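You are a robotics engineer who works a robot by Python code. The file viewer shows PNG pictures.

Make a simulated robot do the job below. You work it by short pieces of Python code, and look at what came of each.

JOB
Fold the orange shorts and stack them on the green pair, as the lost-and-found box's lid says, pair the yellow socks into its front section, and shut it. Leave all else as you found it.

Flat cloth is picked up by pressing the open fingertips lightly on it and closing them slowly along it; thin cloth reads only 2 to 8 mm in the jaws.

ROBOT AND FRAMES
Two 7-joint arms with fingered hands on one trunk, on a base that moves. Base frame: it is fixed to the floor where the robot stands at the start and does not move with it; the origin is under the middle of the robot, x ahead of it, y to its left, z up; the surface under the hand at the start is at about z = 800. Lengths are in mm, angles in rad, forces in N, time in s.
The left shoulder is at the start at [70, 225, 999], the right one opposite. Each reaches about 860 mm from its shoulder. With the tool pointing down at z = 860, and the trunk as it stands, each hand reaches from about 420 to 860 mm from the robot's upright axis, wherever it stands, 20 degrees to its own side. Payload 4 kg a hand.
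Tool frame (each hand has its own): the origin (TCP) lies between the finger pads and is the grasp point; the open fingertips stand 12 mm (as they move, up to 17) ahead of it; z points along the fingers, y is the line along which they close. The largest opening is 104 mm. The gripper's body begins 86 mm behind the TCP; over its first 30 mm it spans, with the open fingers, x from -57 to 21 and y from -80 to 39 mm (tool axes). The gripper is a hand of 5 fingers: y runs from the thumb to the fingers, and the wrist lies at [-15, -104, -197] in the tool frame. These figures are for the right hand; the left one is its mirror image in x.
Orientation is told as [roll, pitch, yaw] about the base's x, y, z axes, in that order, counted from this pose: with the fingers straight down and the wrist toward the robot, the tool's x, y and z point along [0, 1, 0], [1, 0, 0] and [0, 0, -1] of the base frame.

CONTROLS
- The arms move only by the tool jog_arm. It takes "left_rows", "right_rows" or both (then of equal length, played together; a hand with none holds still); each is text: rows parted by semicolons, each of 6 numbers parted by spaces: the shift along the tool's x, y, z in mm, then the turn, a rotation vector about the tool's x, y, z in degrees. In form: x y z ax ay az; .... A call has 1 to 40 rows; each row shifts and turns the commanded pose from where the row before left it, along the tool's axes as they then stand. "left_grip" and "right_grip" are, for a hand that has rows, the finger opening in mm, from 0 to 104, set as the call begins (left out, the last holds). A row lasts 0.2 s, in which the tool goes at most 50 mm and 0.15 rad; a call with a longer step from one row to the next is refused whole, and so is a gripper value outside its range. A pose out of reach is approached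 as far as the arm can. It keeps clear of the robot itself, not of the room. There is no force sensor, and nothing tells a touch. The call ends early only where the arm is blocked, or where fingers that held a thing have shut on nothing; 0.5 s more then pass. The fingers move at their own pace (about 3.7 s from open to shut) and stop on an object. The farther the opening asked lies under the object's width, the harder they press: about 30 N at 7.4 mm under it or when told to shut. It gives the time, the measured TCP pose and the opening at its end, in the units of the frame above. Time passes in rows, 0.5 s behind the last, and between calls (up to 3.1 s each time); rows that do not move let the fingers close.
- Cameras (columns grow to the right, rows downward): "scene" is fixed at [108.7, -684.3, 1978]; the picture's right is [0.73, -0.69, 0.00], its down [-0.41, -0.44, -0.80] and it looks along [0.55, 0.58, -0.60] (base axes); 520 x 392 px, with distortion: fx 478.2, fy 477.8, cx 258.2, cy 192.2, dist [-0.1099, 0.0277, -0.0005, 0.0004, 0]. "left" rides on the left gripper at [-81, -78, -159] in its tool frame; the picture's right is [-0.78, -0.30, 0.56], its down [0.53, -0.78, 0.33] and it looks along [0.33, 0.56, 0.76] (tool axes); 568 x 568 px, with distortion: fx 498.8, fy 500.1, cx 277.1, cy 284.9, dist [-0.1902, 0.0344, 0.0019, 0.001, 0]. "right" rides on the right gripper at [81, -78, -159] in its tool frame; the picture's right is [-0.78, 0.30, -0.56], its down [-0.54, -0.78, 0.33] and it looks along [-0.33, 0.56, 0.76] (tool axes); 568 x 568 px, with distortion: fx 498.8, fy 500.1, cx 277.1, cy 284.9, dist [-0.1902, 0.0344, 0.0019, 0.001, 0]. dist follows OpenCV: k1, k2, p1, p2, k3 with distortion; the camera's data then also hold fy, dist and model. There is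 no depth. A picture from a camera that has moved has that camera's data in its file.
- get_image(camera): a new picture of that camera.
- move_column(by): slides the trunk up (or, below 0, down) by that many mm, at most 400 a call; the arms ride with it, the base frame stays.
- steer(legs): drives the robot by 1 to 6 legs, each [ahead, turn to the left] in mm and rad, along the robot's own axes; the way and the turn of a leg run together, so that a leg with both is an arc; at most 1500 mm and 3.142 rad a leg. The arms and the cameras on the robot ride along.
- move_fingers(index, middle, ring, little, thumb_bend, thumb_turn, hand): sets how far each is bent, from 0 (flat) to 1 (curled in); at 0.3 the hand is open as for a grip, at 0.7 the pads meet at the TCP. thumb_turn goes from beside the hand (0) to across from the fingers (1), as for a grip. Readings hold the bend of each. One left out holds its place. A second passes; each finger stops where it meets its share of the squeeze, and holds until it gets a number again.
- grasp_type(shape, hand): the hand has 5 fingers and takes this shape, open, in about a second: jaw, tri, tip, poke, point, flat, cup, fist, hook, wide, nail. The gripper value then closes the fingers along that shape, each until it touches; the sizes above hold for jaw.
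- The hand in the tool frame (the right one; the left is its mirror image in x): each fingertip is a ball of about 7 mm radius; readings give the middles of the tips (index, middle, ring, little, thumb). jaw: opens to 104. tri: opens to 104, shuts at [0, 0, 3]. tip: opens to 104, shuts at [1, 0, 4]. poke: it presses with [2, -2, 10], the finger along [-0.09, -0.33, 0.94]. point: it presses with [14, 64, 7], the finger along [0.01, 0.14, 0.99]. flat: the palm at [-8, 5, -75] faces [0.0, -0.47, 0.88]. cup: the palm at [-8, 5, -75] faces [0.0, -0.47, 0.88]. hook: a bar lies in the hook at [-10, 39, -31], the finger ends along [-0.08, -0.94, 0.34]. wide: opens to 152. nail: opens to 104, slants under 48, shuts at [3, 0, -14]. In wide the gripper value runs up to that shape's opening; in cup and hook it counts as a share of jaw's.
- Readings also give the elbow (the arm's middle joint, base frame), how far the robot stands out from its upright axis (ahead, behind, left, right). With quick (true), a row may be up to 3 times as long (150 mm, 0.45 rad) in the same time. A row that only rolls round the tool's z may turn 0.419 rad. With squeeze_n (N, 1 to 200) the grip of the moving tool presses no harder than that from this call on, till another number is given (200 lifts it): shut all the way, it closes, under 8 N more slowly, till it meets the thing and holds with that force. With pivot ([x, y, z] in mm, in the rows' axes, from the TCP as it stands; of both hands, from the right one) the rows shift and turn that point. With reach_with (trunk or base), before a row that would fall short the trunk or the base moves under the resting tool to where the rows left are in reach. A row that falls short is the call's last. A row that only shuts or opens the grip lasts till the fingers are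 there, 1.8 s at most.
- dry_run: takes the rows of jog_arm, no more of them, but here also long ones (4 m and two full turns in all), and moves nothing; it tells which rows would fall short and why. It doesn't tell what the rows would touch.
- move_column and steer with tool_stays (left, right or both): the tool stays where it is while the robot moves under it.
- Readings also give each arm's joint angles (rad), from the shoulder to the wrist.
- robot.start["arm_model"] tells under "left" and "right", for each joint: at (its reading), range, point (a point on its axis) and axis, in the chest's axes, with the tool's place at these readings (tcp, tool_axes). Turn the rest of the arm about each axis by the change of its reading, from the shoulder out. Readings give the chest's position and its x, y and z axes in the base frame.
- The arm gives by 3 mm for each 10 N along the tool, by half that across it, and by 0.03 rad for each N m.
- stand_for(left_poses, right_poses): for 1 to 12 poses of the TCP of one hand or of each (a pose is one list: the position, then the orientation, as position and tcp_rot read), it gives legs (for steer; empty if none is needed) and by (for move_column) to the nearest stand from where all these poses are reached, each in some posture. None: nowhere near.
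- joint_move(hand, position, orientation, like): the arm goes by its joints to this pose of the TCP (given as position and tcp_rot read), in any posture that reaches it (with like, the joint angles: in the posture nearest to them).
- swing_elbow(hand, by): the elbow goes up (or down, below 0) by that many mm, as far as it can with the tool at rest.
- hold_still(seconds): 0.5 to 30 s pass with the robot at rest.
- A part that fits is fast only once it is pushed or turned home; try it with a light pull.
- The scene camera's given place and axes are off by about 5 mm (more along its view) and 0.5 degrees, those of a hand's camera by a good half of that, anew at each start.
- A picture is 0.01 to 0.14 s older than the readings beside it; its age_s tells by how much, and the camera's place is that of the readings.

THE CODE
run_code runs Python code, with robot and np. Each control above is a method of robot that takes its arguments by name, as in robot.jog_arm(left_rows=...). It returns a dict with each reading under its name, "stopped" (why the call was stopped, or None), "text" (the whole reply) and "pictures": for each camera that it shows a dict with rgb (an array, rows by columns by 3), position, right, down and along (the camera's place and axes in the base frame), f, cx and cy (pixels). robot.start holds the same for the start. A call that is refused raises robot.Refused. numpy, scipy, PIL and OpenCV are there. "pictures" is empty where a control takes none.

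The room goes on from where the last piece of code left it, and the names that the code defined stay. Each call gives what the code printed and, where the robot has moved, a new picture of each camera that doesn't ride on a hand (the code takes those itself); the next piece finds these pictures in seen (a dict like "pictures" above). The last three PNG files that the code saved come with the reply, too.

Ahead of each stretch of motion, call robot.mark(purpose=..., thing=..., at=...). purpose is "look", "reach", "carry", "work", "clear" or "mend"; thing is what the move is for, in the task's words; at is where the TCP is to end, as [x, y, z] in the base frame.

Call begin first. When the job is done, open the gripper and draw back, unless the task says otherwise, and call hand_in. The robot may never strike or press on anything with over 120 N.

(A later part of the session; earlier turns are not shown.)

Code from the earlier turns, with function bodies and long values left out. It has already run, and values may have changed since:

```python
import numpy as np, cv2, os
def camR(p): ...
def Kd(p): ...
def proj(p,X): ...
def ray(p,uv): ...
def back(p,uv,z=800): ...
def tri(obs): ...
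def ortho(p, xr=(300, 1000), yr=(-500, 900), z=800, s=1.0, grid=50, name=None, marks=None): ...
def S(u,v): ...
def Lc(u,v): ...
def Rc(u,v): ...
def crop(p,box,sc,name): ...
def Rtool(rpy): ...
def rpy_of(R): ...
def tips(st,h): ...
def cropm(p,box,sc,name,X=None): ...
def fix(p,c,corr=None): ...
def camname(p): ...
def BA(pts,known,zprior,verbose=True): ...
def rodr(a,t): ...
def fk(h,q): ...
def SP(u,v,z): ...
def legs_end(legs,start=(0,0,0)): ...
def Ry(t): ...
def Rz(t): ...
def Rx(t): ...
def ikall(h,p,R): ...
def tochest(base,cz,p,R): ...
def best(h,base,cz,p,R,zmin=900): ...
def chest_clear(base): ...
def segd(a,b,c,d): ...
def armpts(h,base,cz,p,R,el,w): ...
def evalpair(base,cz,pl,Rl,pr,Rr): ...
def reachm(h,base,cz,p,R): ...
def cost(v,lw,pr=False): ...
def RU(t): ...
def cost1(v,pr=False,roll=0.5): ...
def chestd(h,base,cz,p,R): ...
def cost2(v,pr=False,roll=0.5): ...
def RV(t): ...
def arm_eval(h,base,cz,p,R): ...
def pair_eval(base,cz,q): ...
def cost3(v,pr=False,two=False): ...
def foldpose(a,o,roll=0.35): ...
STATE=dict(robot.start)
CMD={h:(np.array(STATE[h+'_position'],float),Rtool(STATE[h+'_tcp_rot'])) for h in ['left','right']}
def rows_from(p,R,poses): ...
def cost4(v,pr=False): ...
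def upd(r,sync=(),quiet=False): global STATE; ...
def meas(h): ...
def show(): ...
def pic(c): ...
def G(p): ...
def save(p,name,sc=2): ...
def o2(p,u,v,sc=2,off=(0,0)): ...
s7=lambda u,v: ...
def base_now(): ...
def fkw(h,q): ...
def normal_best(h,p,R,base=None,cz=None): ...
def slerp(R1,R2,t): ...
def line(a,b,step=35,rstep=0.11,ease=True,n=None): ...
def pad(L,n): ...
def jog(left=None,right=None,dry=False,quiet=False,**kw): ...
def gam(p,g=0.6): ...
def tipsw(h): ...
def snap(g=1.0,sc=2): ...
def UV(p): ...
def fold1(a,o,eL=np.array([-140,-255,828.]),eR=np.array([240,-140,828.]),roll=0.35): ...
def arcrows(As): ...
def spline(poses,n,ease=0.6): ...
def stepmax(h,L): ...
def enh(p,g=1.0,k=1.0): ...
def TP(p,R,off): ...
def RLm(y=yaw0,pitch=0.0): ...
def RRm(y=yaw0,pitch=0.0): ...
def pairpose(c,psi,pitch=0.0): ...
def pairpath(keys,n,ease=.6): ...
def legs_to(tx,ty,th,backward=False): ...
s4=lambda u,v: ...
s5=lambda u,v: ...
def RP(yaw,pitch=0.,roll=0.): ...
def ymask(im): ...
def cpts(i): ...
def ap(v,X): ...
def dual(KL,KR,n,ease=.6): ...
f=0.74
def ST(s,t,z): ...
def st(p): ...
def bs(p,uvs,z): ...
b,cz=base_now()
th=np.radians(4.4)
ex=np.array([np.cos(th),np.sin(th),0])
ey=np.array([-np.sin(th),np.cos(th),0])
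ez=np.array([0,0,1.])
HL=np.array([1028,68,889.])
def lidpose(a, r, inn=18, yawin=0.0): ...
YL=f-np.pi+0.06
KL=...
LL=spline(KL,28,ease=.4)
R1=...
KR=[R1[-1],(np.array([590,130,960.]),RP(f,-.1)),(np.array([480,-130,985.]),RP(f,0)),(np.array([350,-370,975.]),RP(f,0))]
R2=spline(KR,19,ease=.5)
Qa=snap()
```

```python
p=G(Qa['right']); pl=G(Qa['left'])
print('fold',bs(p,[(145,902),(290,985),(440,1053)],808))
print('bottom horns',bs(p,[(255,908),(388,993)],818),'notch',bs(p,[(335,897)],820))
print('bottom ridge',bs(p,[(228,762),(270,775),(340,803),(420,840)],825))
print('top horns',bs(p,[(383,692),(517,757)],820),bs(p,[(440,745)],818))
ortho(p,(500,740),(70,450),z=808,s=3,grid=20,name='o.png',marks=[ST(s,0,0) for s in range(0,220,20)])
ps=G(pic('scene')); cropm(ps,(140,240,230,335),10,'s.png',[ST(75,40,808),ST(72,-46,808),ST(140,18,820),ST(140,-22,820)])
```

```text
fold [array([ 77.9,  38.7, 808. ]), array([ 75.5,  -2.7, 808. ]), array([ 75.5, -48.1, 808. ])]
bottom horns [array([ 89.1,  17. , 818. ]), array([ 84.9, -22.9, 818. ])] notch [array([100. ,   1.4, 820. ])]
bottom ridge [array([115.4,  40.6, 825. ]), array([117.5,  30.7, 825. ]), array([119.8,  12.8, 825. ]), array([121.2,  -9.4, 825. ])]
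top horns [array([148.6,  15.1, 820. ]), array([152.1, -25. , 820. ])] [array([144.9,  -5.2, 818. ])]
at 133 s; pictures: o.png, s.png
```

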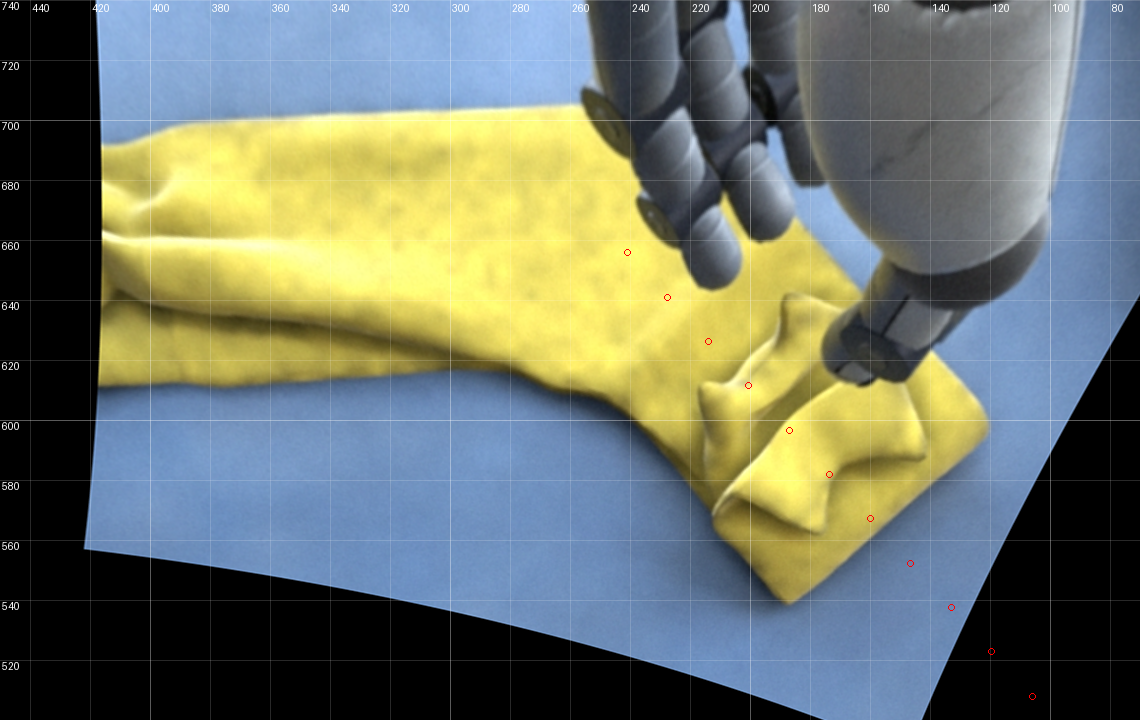

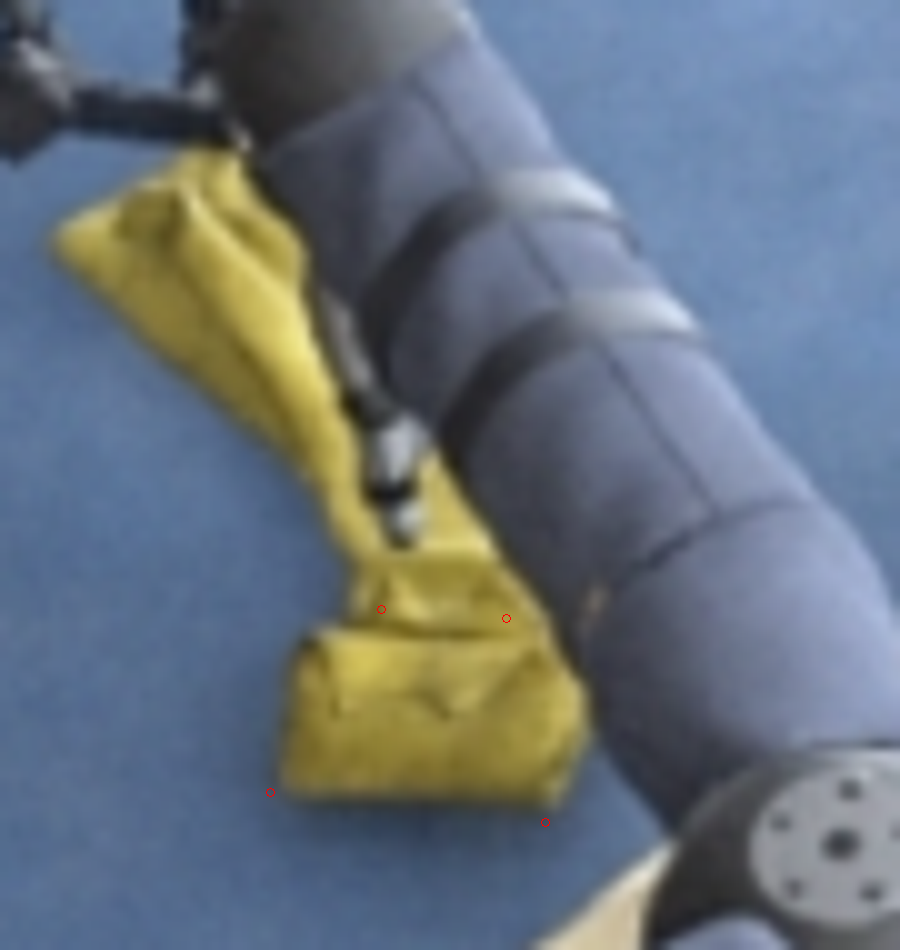

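```python
robot.mark(purpose='reach',thing='yellow socks: back edge of the roll',at=list(ST(78,-2,815)))
jog(left=LL[9:],right=R2)
Qb=snap()
print([st(t) for t in tipsw('left')]); print(STATE['right_elbow'] if 'right_elbow' in STATE else [k for k in STATE])
```

```text
t 137.8 base [150.6, 53.6, -0.171] chest [147.8, 52.8, 1072.1] out [470.0, 270.0, 540.0, 590.0]
  left [566.2 157.8 863.2] [ 0.     0.4   -2.341] gap 31.7 err [-0.7  0.7  1.2] 0.001 q [ 1.8   0.87 -1.8   2.11  1.88 -1.31 -0.99]
  right [ 350.3 -370.4  975. ] [-0.002 -0.003  0.74 ] gap 26.8 err [ 0.3 -0.4  0. ] 0.004 q [ 1.64  2.06 -1.24  2.27  2.2  -1.37 -0.65]
EXTRA ["left joints allow a turn about the tool's z of: [2.793, -1.047]", "right joints allow a turn about the tool's z of: [0.698, -1.396]"]
[array([ 58.8,   4.2, 850.7]), array([ 60. , -12.6, 851.5]), array([ 58.6, -29.3, 854.3]), array([ 53.2, -44.1, 864.8]), array([ 99.6,  -0.2, 870.2])]
[-11.0, -453.0, 1069.0]
at 138 s; pictures: scene, a.png, b.png
```

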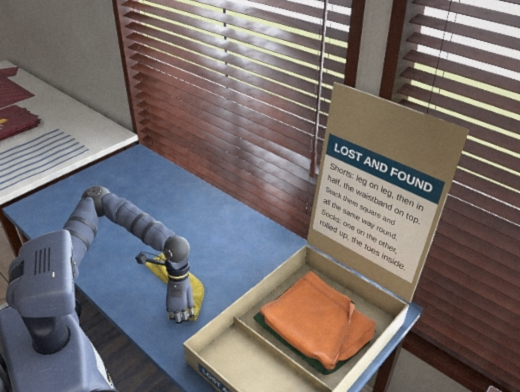

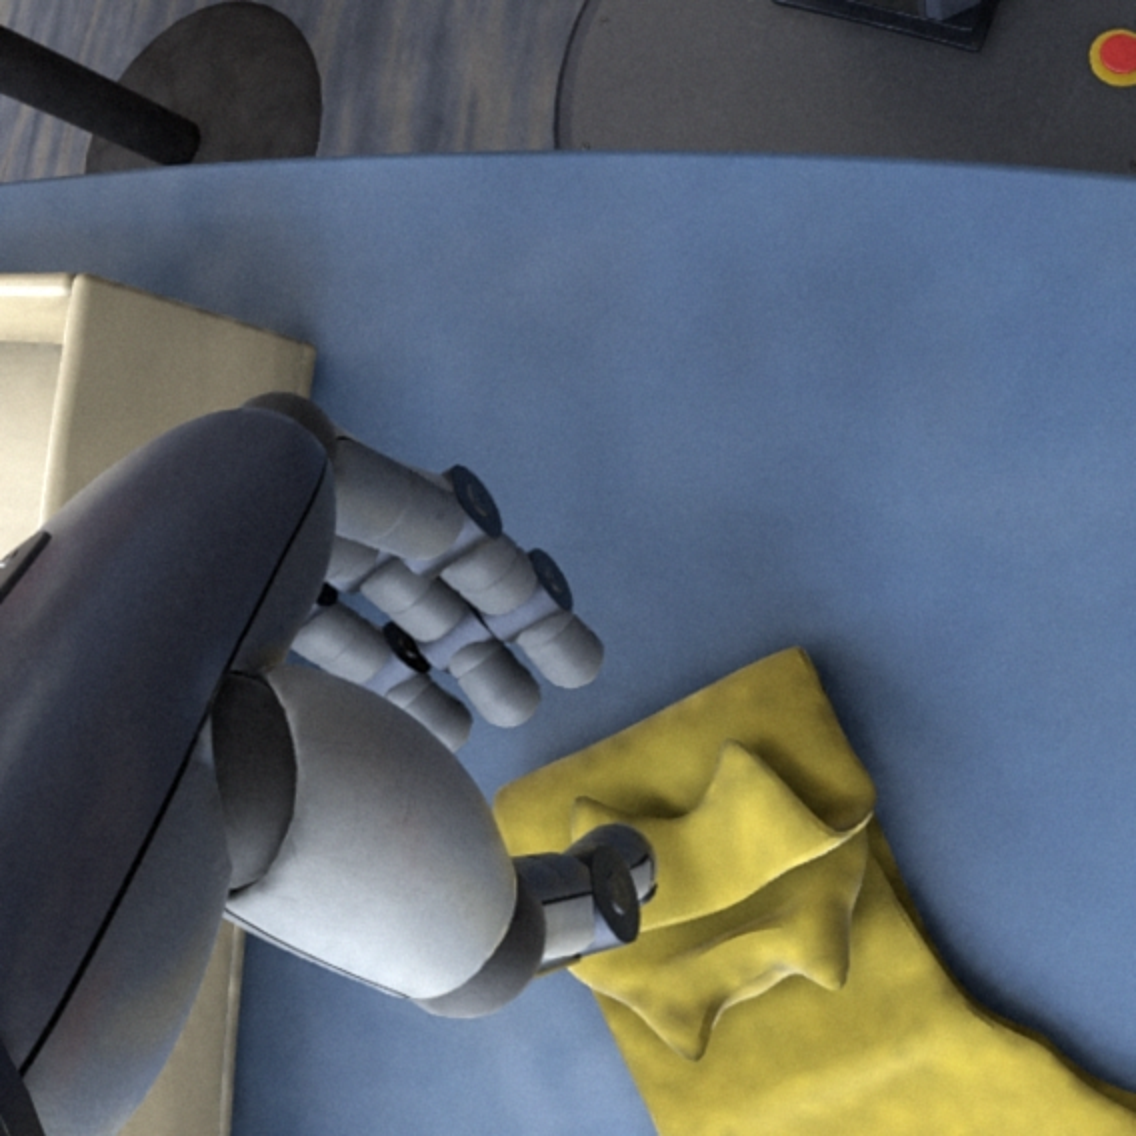

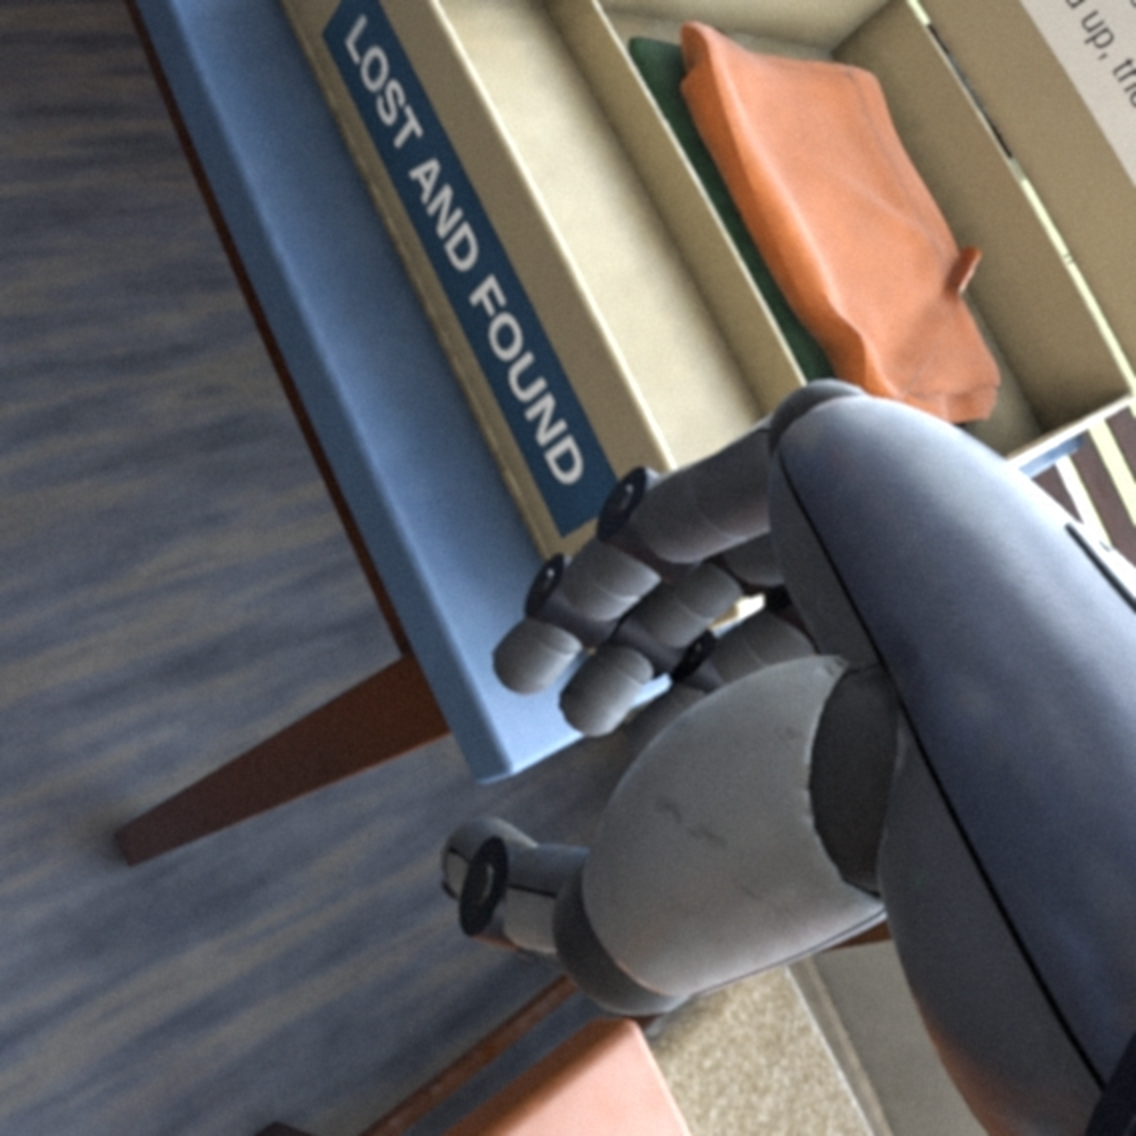

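```python
def t2(pa,ua,pb,ub):
    X,e=tri([(G(pa),np.array(ua)/2-.25),(G(pb),np.array(ub)/2-.25)]); return X,st(X),e
for n,ua,ub in [('foldL',(145,902),(800,648)),('foldR',(440,1053),(497,797)),('bh1',(255,908),(728,742)),('bh2',(388,993),(578,799)),('notch',(335,897),(680,816)),('th1',(383,692),(838,988)),('th2',(517,757),(696,1058)),('ridge',(228,762),(873,812))]:
    print(n,*t2(Qa['right'],ua,Qb['left'],ub))
ps=pic('scene')
pr=G(Qb['right'])
print('crease corner',tri([(pr,np.array([868,345])/2),(G(ps),np.array([1000,1085])/3)]))
print('dogear',tri([(pr,np.array([975,250])/2),(G(ps),np.array([1058,910])/3)]))
print('crease left',tri([(pr,np.array([690,25])/2),(G(ps),np.array([782,925])/3)]))
cropm(ps,(240,255,400,385),7,'s.png')
```

```text
foldL [538.9 190.  821.4] [ 79.5  41.2 821.4] [0.3, 0.3]
foldR [590.1 132.3 831.9] [ 78.4 -35.9 831.9] [0.1, 0.1]
bh1 [560.4 182.3 834. ] [ 90.1  21.  834. ] [0.2, 0.2]
bh2 [581.1 154.6 840. ] [ 86.8 -13.4 840. ] [0.1, 0.1]
notch [577.7 177.9 837.3] [100.    6.1 837.3] [1.1, 1.1]
th1 [601.2 218.6 840.6] [144.8  20.3 840.6] [0.4, 0.4]
th2 [627.5 194.4 841.6] [147.9 -15.3 841.6] [0.1, 0.1]
ridge [563.4 215.3 842.6] [114.6  43.4 842.6] [0.2, 0.2]
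crease corner (array([ 780.1, -249.5,  836.5]), [18.2, 18.2])
dogear (array([ 967.7, -175. ,  854.6]), [7.0, 7.0])
crease left (array([754.1,  -0. , 847. ]), [1.4, 1.4])
at 138 s; pictures: s.png
```

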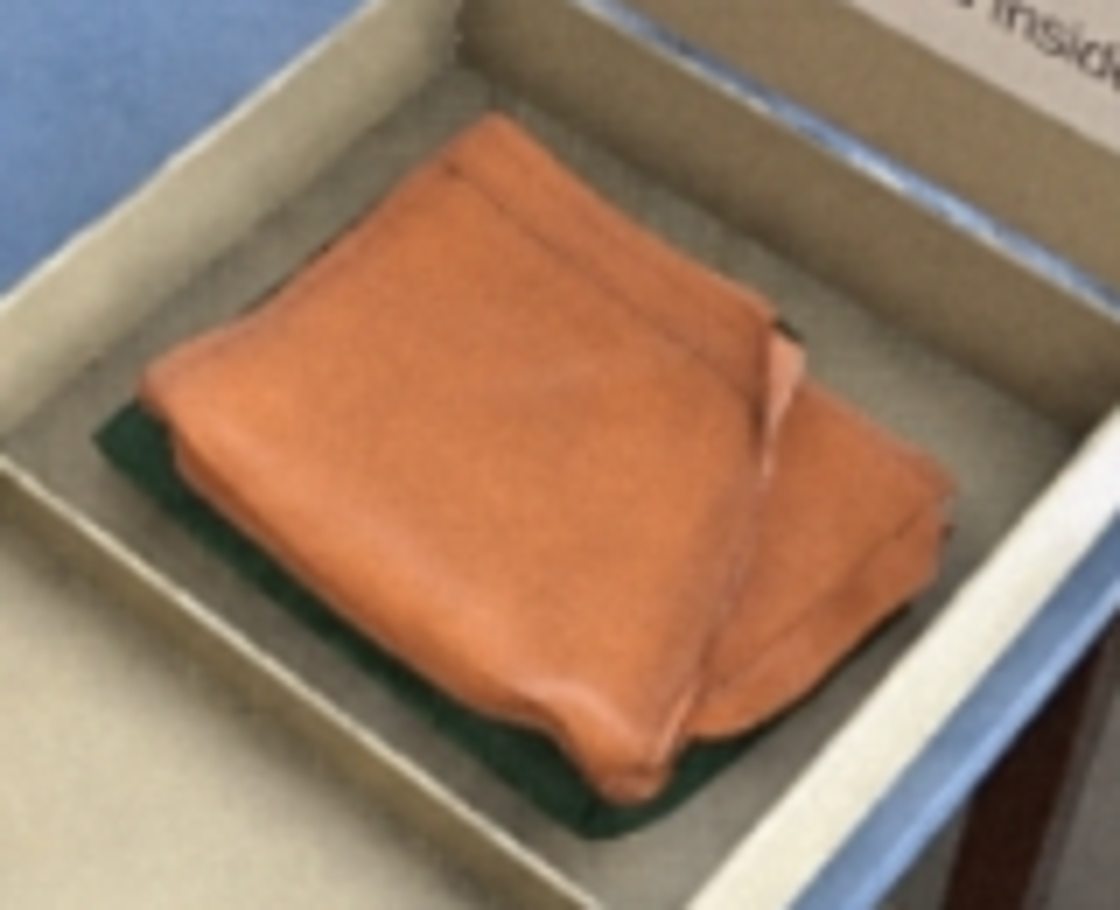

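```python
from scipy.ndimage import gaussian_filter,map_coordinates
def sweep(pa,pb,c,hw=12,zs=np.arange(798,850,1.)):
    pa=G(pa);pb=G(pb)
    def prep(p):
        g=p['rgb'].astype(float)[...,:2].mean(-1); return gaussian_filter(g,.8)-gaussian_filter(g,5)
    A,B=prep(pa),prep(pb); gx,gy=np.meshgrid(np.arange(-hw,hw,.6),np.arange(-hw,hw,.6)); out=[]
    for z in zs:
        X=np.c_[c[0]+gx.ravel(),c[1]+gy.ravel(),np.full(gx.size,z)]
        ua,ub=proj(pa,X),proj(pb,X)
        a=map_coordinates(A,[ua[:,1],ua[:,0]],order=1);b_=map_coordinates(B,[ub[:,1],ub[:,0]],order=1)
        out.append(np.corrcoef(a,b_)[0,1])
    i=np.nanargmax(out); return zs[i],round(out[i],2)
for c in [(680,270),(680,300),(680,330),(680,360),(650,270),(650,300),(640,245),(622,380),(622,400)]:
    print(c,sweep(Qa['left'],Qa['right'],c))
for s in (84,92,100,108,116,124,132,140,160,175):
    print(s,[sweep(Qb['left'],Qa['right'],ST(s,t,0),hw=7) for t in (30,15,0)])
```

```text
(680, 270) (np.float64(826.0), np.float64(0.64))
(680, 300) (np.float64(807.0), np.float64(0.5))
(680, 330) (np.float64(822.0), np.float64(0.61))
(680, 360) (np.float64(811.0), np.float64(0.48))
(650, 270) (np.float64(809.0), np.float64(0.32))
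(650, 300) (np.float64(810.0), np.float64(0.17))
(640, 245) (np.float64(809.0), np.float64(0.37))
(622, 380) (np.float64(837.0), np.float64(0.7))
numpy/lib/_function_base_impl.py:3065: RuntimeWarning: invalid value encountered in divide
  c /= stddev[:, None]
numpy/lib/_function_base_impl.py:3066: RuntimeWarning: invalid value encountered in divide
  c /= stddev[None, :]
(622, 400) (np.float64(828.0), np.float64(0.49))
84 [(np.float64(823.0), np.float64(0.92)), (np.float64(825.0), np.float64(0.87)), (np.float64(825.0), np.float64(0.88))]
92 [(np.float64(842.0), np.float64(0.95)), (np.float64(839.0), np.float64(0.92)), (np.float64(834.0), np.float64(0.87))]
100 [(np.float64(843.0), np.float64(0.96)), (np.float64(837.0), np.float64(0.93)), (np.float64(833.0), np.float64(0.84))]
108 [(np.float64(844.0), np.float64(0.95)), (np.float64(841.0), np.float64(0.67)), (np.float64(828.0), np.float64(0.75))]
116 [(np.float64(840.0), np.float64(0.91)), (np.float64(837.0), np.float64(0.97)), (np.float64(838.0), np.float64(0.96))]
124 [(np.float64(840.0), np.float64(0.83)), (np.float64(837.0), np.float64(0.96)), (np.float64(837.0), np.float64(0.96))]
132 [(np.float64(821.0), np.float64(0.73)), (np.float64(836.0), np.float64(0.88)), (np.float64(835.0), np.float64(0.9))]
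140 [(np.float64(819.0), np.float64(0.85)), (np.float64(820.0), np.float64(0.77)), (np.float64(826.0), np.float64(0.84))]
160 [(np.float64(819.0), np.float64(0.79)), (np.float64(826.0), np.float64(0.59)), (np.float64(815.0), np.float64(0.64))]
175 [(np.float64(818.0), np.float64(0.72)), (np.float64(822.0), np.float64(0.83)), (np.float64(805.0), np.float64(0.43))]
at 138 s; pictures: none, as the robot has not moved
```

```python
K=[CMD['left'],(ST(80,2,843),RP(YL,-.53)),(ST(85,4,830),RP(YL,-.6)),(ST(92,4,826.8),RP(YL,-.6))]
L=spline(K,7); print(stepmax('left',L))
jog(left=L,left_grip=40)
print([st(t) for t in tipsw('left')])
Q1=snap()
```

```text
(8, np.float64(0.042))
t 139.6 base [150.6, 53.6, -0.171] chest [147.9, 52.7, 1072.1] out [440.0, 270.0, 520.0, 590.0]
  left [572.8 171.3 827.4] [ 0.002  0.599 -2.339] gap 41.2 err [-0.4  0.3  0.6] 0.002 q [ 1.78  0.81 -1.89  2.18  1.63 -1.32 -0.83]
  right [ 350.5 -370.2  974.9] [-0.002 -0.003  0.742] gap 26.8 err [ 0.5 -0.2 -0.1] 0.004 q [ 1.64  2.06 -1.24  2.27  2.2  -1.37 -0.65]
EXTRA ["left joints allow a turn about the tool's z of: [2.967, -0.873]"]
[array([ 71.5,   9.5, 809.6]), array([ 72.9,  -8.2, 808.7]), array([ 71. , -24.2, 811.4]), array([ 63.5, -39.9, 820.3]), array([116.1,   5.4, 841.2])]
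at 140 s; pictures: scene, a.png, b.png
```

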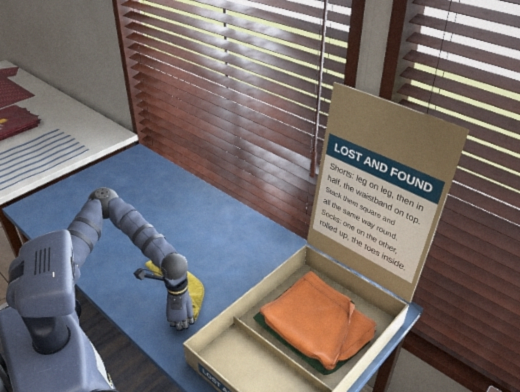

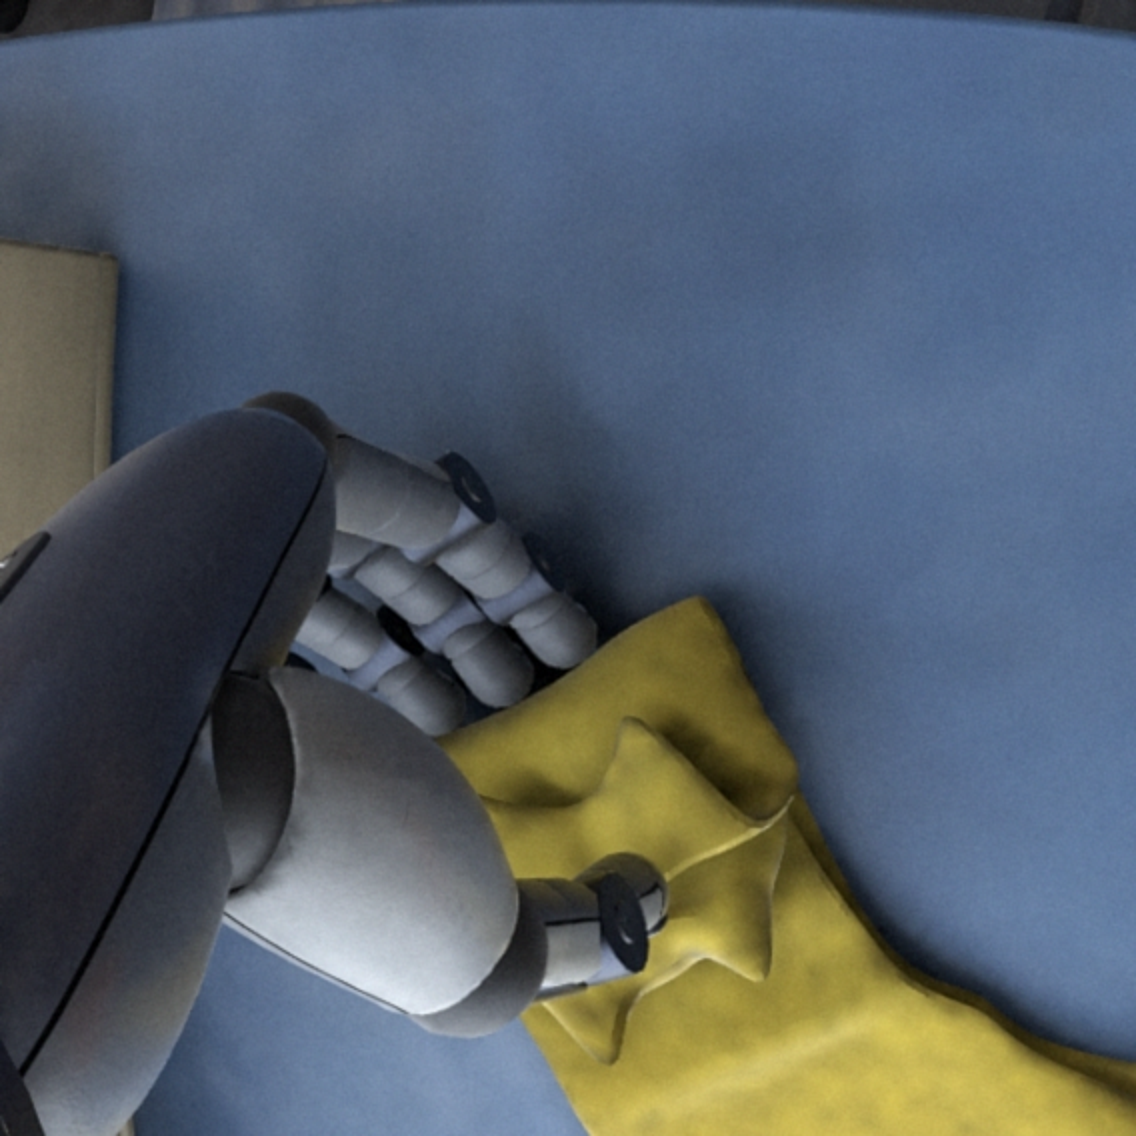

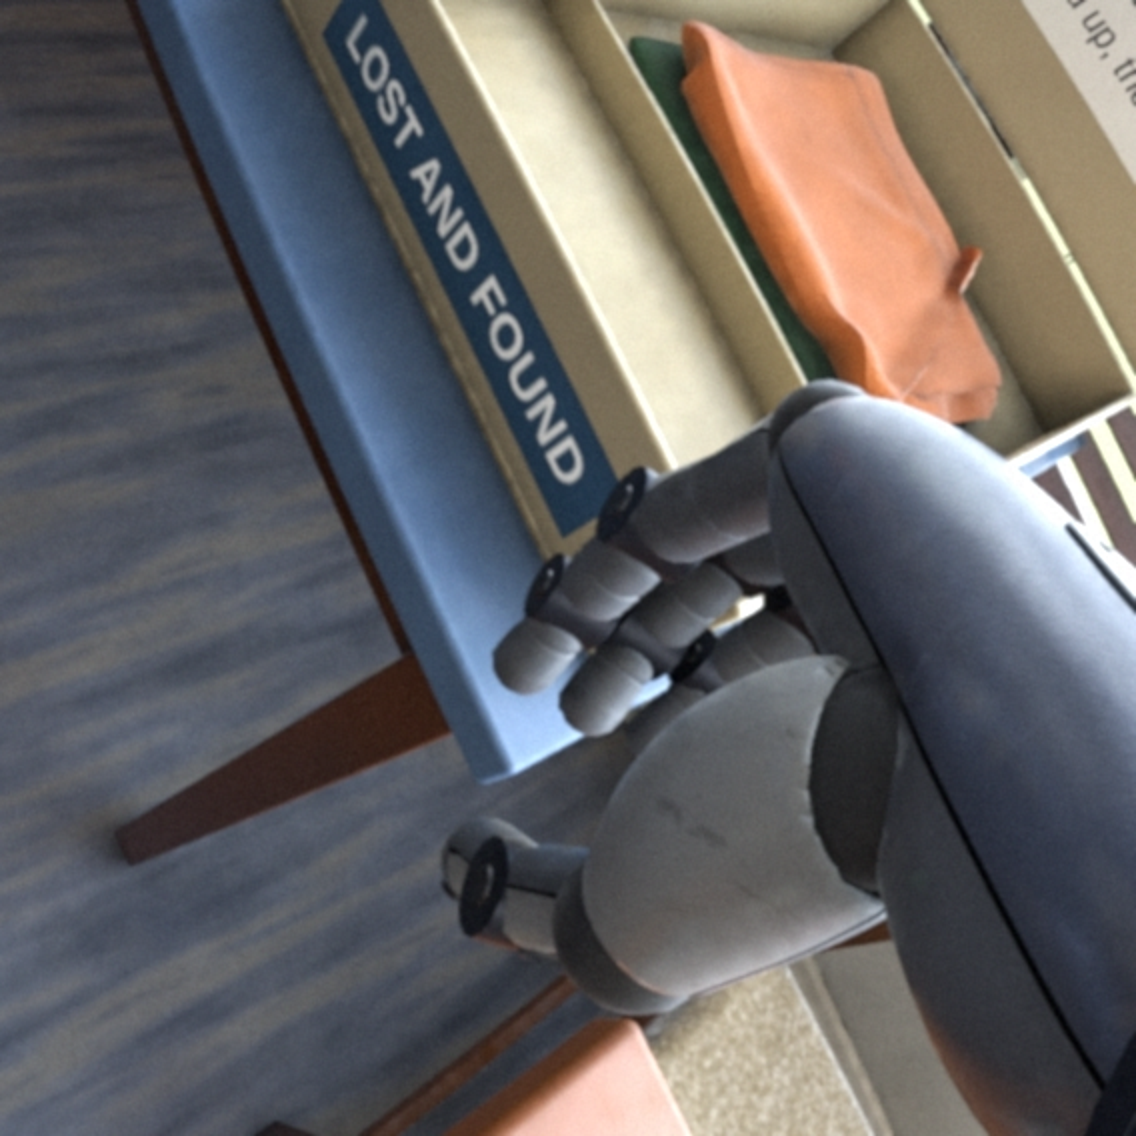

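```python
L=line(CMD['left'],(ST(99,4,819),RP(YL,-.6)),n=7,ease=False)
jog(left=pad(L,8),left_grip=0)
print([st(t) for t in tipsw('left')])
Q2=snap()
K=[CMD['left'],(ST(105,4,835),RP(YL,-.35)),(ST(123,4,850),RP(YL+.03,0)),(ST(150,4,858),RP(YL+.09,.4)),(ST(178,5,851),RP(YL+.16,.75))]
L=spline(K,14,ease=.4); print(stepmax('left',L)); r=jog(left=L,dry=True)
```

```text
t 142.3 base [150.6, 53.6, -0.171] chest [147.7, 52.4, 1072.1] out [450.0, 270.0, 530.0, 590.0]
  left [578.3 176.  820. ] [ 0.002  0.6   -2.34 ] gap 0.0 err [-0.1  0.3  1. ] 0.002 q [ 1.76  0.83 -1.9   2.16  1.61 -1.31 -0.86]
  right [ 350.3 -370.5  974.8] [-0.002 -0.003  0.742] gap 26.8 err [ 0.3 -0.5 -0.2] 0.004 q [ 1.64  2.06 -1.24  2.27  2.2  -1.37 -0.65]
EXTRA ["left joints allow a turn about the tool's z of: [2.967, -1.047]"]
[array([ 99. ,  10.7, 815.1]), array([101. ,  -6.9, 817.1]), array([101.5, -24.2, 820.9]), array([ 93.7, -39.4, 829.1]), array([110.2,   4.2, 823.9])]
(8, np.float64(0.116))
every row is in reach
at 142 s; pictures: scene, a.png, b.png
```

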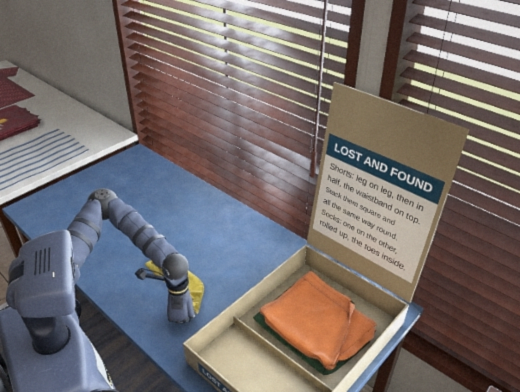

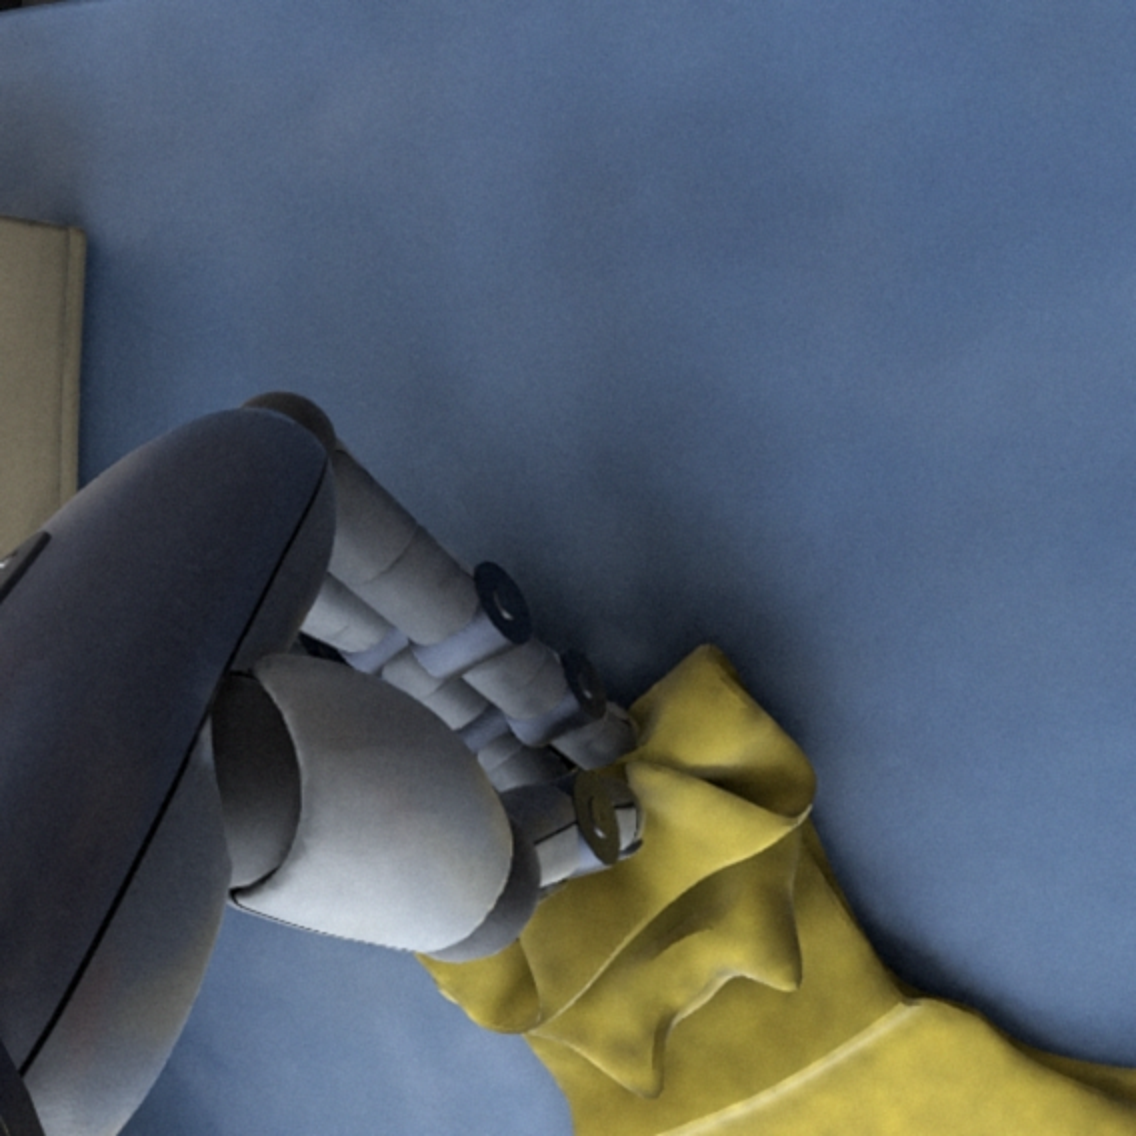

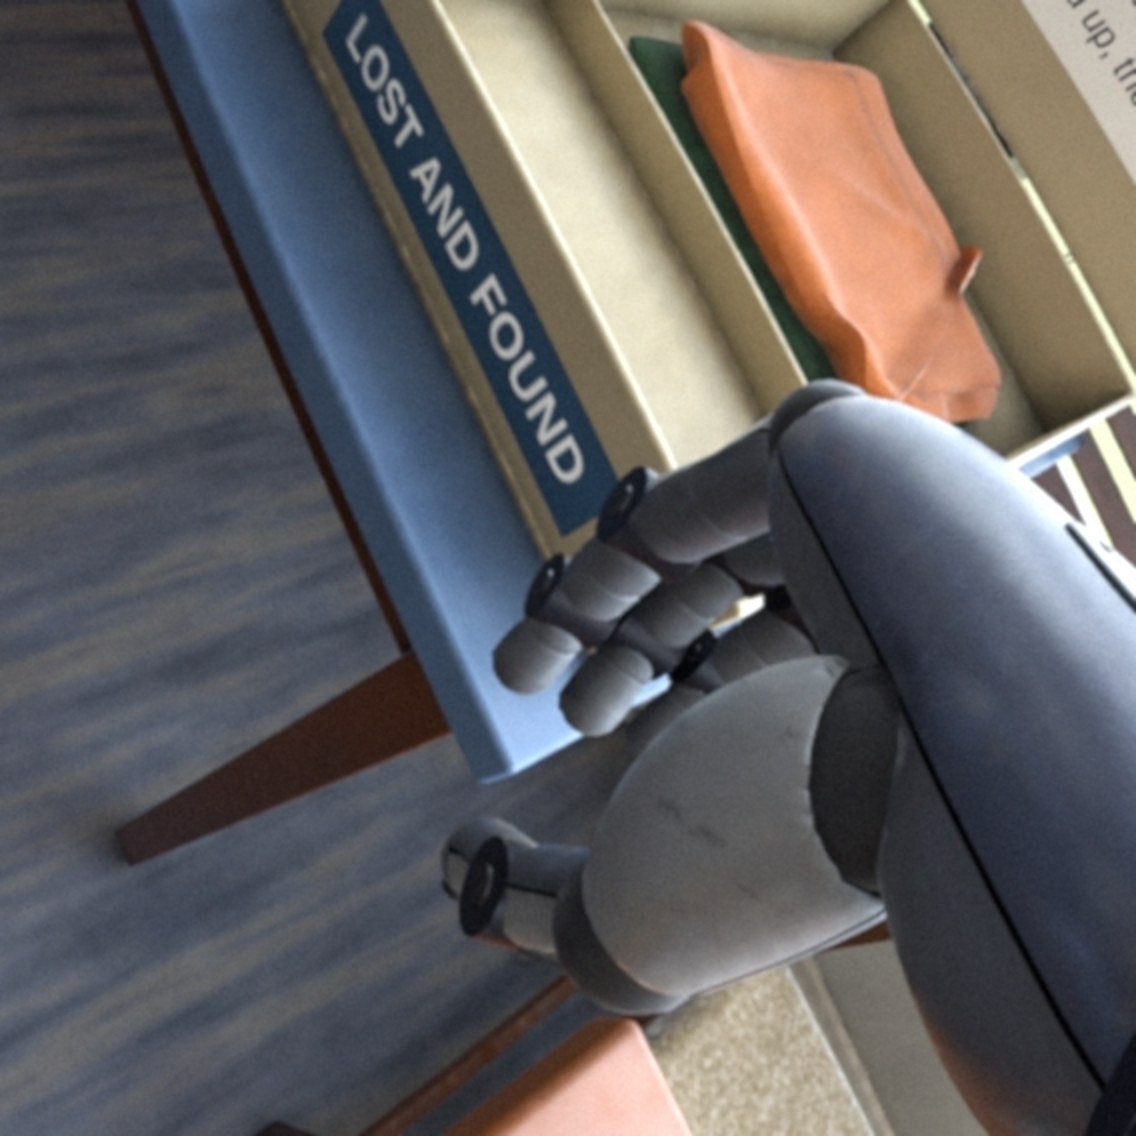

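```python
robot.mark(purpose='work',thing='yellow socks: roll on',at=list(ST(180,5,852)))
K=[CMD['left'],(ST(104,4,838),RP(YL,-.37)),(ST(122,4,856),RP(YL+.03,0)),(ST(150,4,863),RP(YL+.09,.4)),(ST(180,5,853),RP(YL+.16,.75))]
L=spline(K,14,ease=.4); print(stepmax('left',L))
jog(left=L)
def snapL(g=.8,box=(130,230,230,340)):
    p=pic('left'); save(gam(p,g),'a.png',2); s=pic('scene'); cropm(s,box,8,'s.png'); return p,s
Q3,S3=snapL()
```

```text
(8, np.float64(0.116))
t 145.5 base [150.6, 53.6, -0.171] chest [148.0, 52.6, 1072.4] out [610.0, 270.0, 560.0, 590.0]
  left [637.8 231.9 853.5] [ 0.    -0.754 -2.178] gap 0.0 err [0.2 0.8 0.5] 0.005 q [ 1.23  0.99 -1.48  1.2   2.81 -1.74 -1.87]
  right [ 350.6 -370.3  974.8] [-0.002 -0.003  0.742] gap 26.8 err [ 0.6 -0.3 -0.2] 0.004 q [ 1.64  2.06 -1.24  2.27  2.2  -1.37 -0.65]
EXTRA ["left joints allow a turn about the tool's z of: [1.047, -5.061]"]
at 146 s; pictures: scene, a.png, s.png
```

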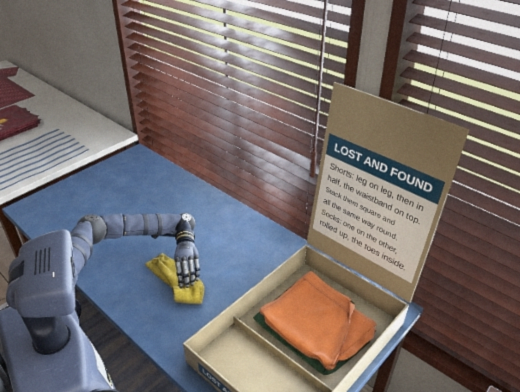

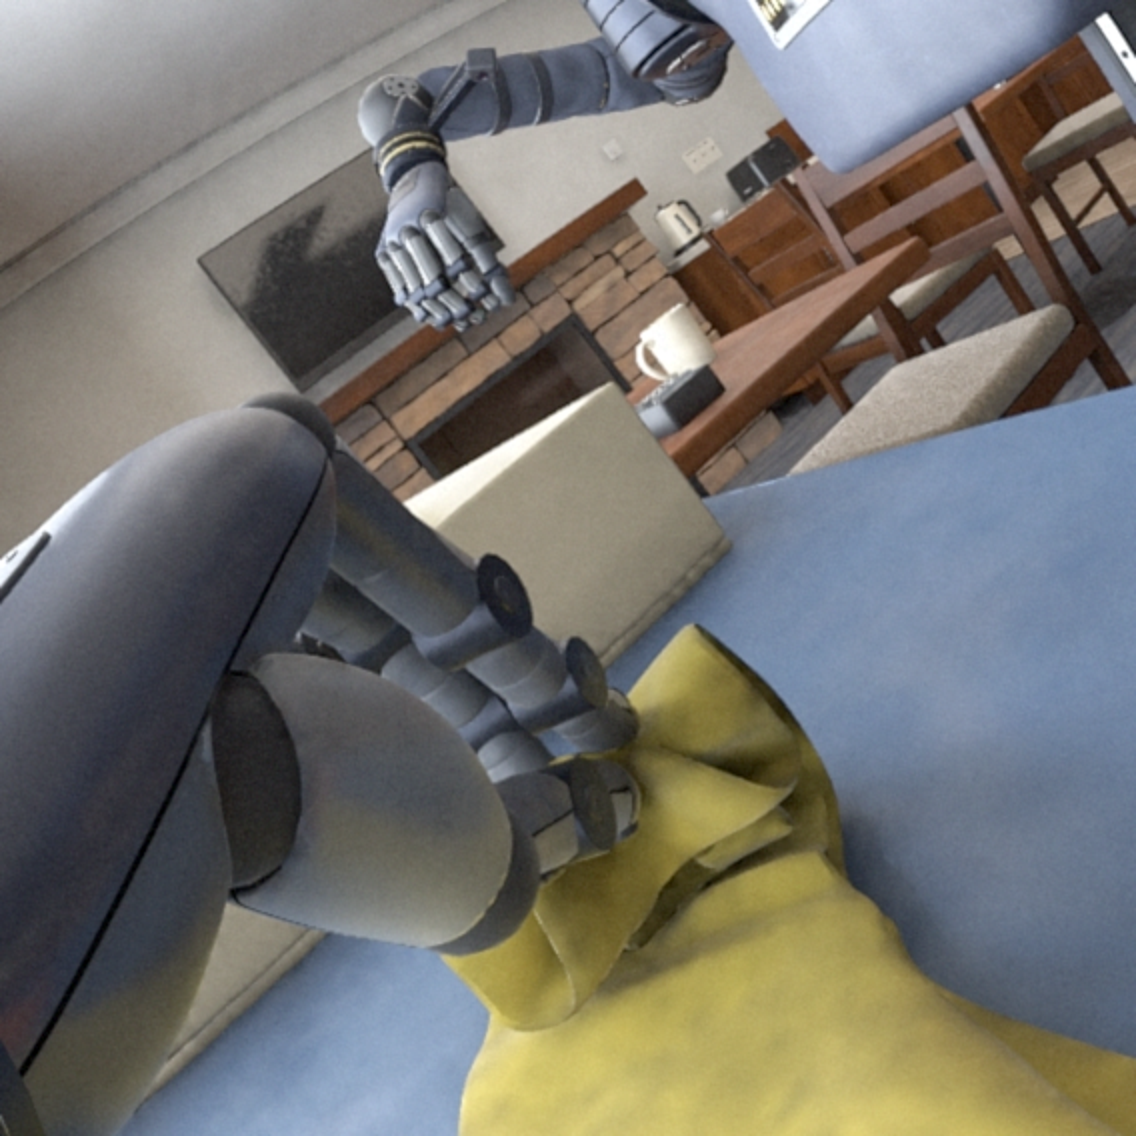

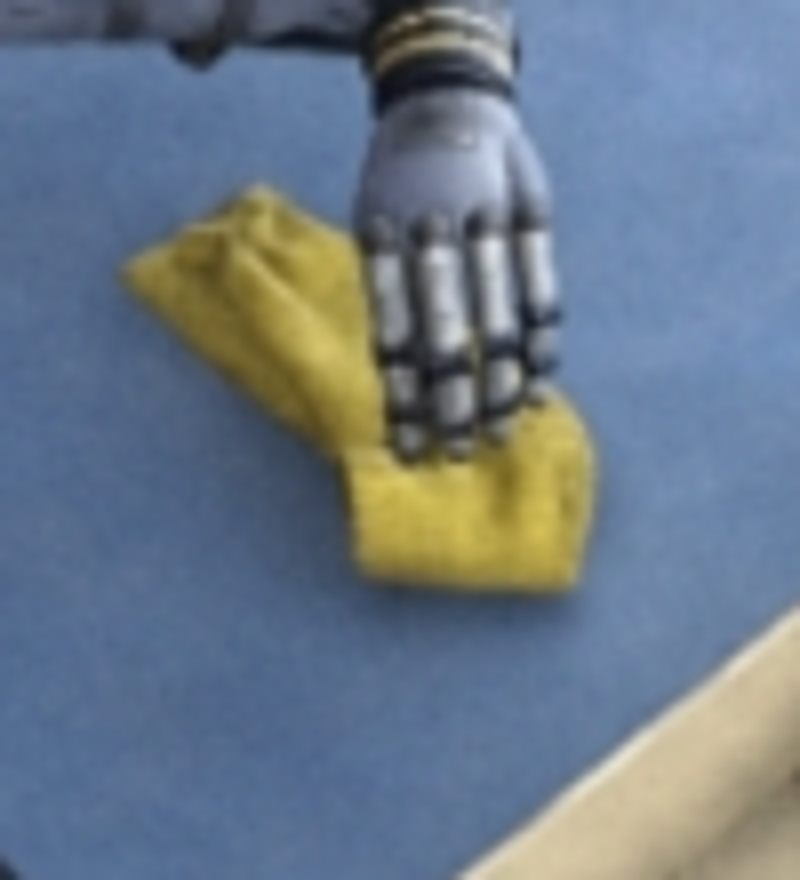

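```python
def sc_(s,uvs,z,box=(130,230),k=8):
    X=back(G(s),np.array(uvs)/k+np.array(box)-.5,z); return [(x.round(0).tolist(),st(x).tolist()) for x in X]
print('trail',sc_(S3,[(365,580),(578,590)],815))
print('cuff',sc_(S3,[(122,275),(258,183)],805))
print('top corner',tri([(G(Q3),np.array([695,625])/2),(G(S3),np.array([130+345/8-.5,230+452/8-.5]))]))
X,_=tri([(G(Q3),np.array([695,625])/2),(G(S3),np.array([130+345/8-.5,230+452/8-.5]))]); print(st(X))
print([st(t) for t in tipsw('left')])
print(bs(G(Q3),[(825,853)],820),bs(G(Q3),[(793,788)],835),bs(G(Q3),[(530,1028)],835))
```

```text
trail [([592.0, 218.0, 815.0], [137.0, 26.1, 815.0]), ([651.0, 157.0, 815.0], [139.9, -58.3, 815.0])]
cuff [([616.0, 436.0, 805.0], [302.3, 171.1, 805.0]), ([692.0, 444.0, 805.0], [364.1, 125.9, 805.0])]
top corner (array([604.5, 242.3, 859.2]), [0.6, 0.6])
[163.2  35.6 859.2]
[array([173.2,  10.2, 852.8]), array([179.1,  -6.6, 850.7]), array([188.1, -22.2, 853. ]), array([197.2, -35.2, 863.3]), array([185.1,   6.2, 845.3])]
[array([189.9,  44. , 820. ])] [array([190.2,  46.9, 835. ])] [array([230.1,   3.6, 835. ])]
at 146 s; pictures: none, as the robot has not moved
```

```python
A=(ST(194,8,844),RP(YL+.25,.8))
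LA=line(CMD['left'],A,n=4)
B=(ST(198,9,853),RP(YL+.25,.78))
K=[B,(ST(213,12,876),RP(YL+.25,.58)),(ST(190,8,903),RP(YL+.2,.05)),(ST(152,0,893),RP(YL+.12,-.5))]
LB=line(A,B,n=4,ease=False)+spline(K,13,ease=.4)
r=jog(left=LA+LB,dry=True); print(stepmax('left',LA+LB))
if 'every row' in r['text']:
    jog(left=LA)
    robot.mark(purpose='reach',thing='yellow socks: back edge of the roll',at=list(ST(160,0,835)))
    jog(left=LB,left_grip=58)
    Q4,S4=snapL()
```

```text
every row is in reach
(12, np.float64(0.119))
t 147.5 base [150.6, 53.6, -0.171] chest [147.8, 52.6, 1071.9] out [600.0, 270.0, 560.0, 590.0]
  left [645.7 243.9 844.5] [-0.003 -0.796 -2.087] gap 0.0 err [-0.2  1.2  0.5] 0.005 q [ 1.09  1.   -1.32  1.15  2.79 -1.74 -1.84]
  right [ 350.3 -370.3  974.9] [-0.002 -0.003  0.742] gap 26.8 err [ 0.3 -0.3 -0.1] 0.004 q [ 1.64  2.06 -1.23  2.27  2.2  -1.37 -0.65]
EXTRA ["left joints allow a turn about the tool's z of: [0.524, -5.061]"]
t 151.4 base [150.6, 53.6, -0.171] chest [148.0, 52.5, 1071.9] out [500.0, 270.0, 550.0, 590.0]
  left [620.4 209.  893.7] [ 0.003  0.499 -2.22 ] gap 57.6 err [0.2 0.5 0.7] 0.003 q [ 1.59  0.96 -1.44  1.99  1.76 -1.61 -1.  ]
  right [ 350.5 -370.5  974.8] [-0.002 -0.003  0.742] gap 26.8 err [ 0.5 -0.5 -0.2] 0.004 q [ 1.64  2.06 -1.23  2.27  2.2  -1.37 -0.65]
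EXTRA ["left joints allow a turn about the tool's z of: [2.618, -1.571]"]
at 151 s; pictures: scene, a.png, s.png
```

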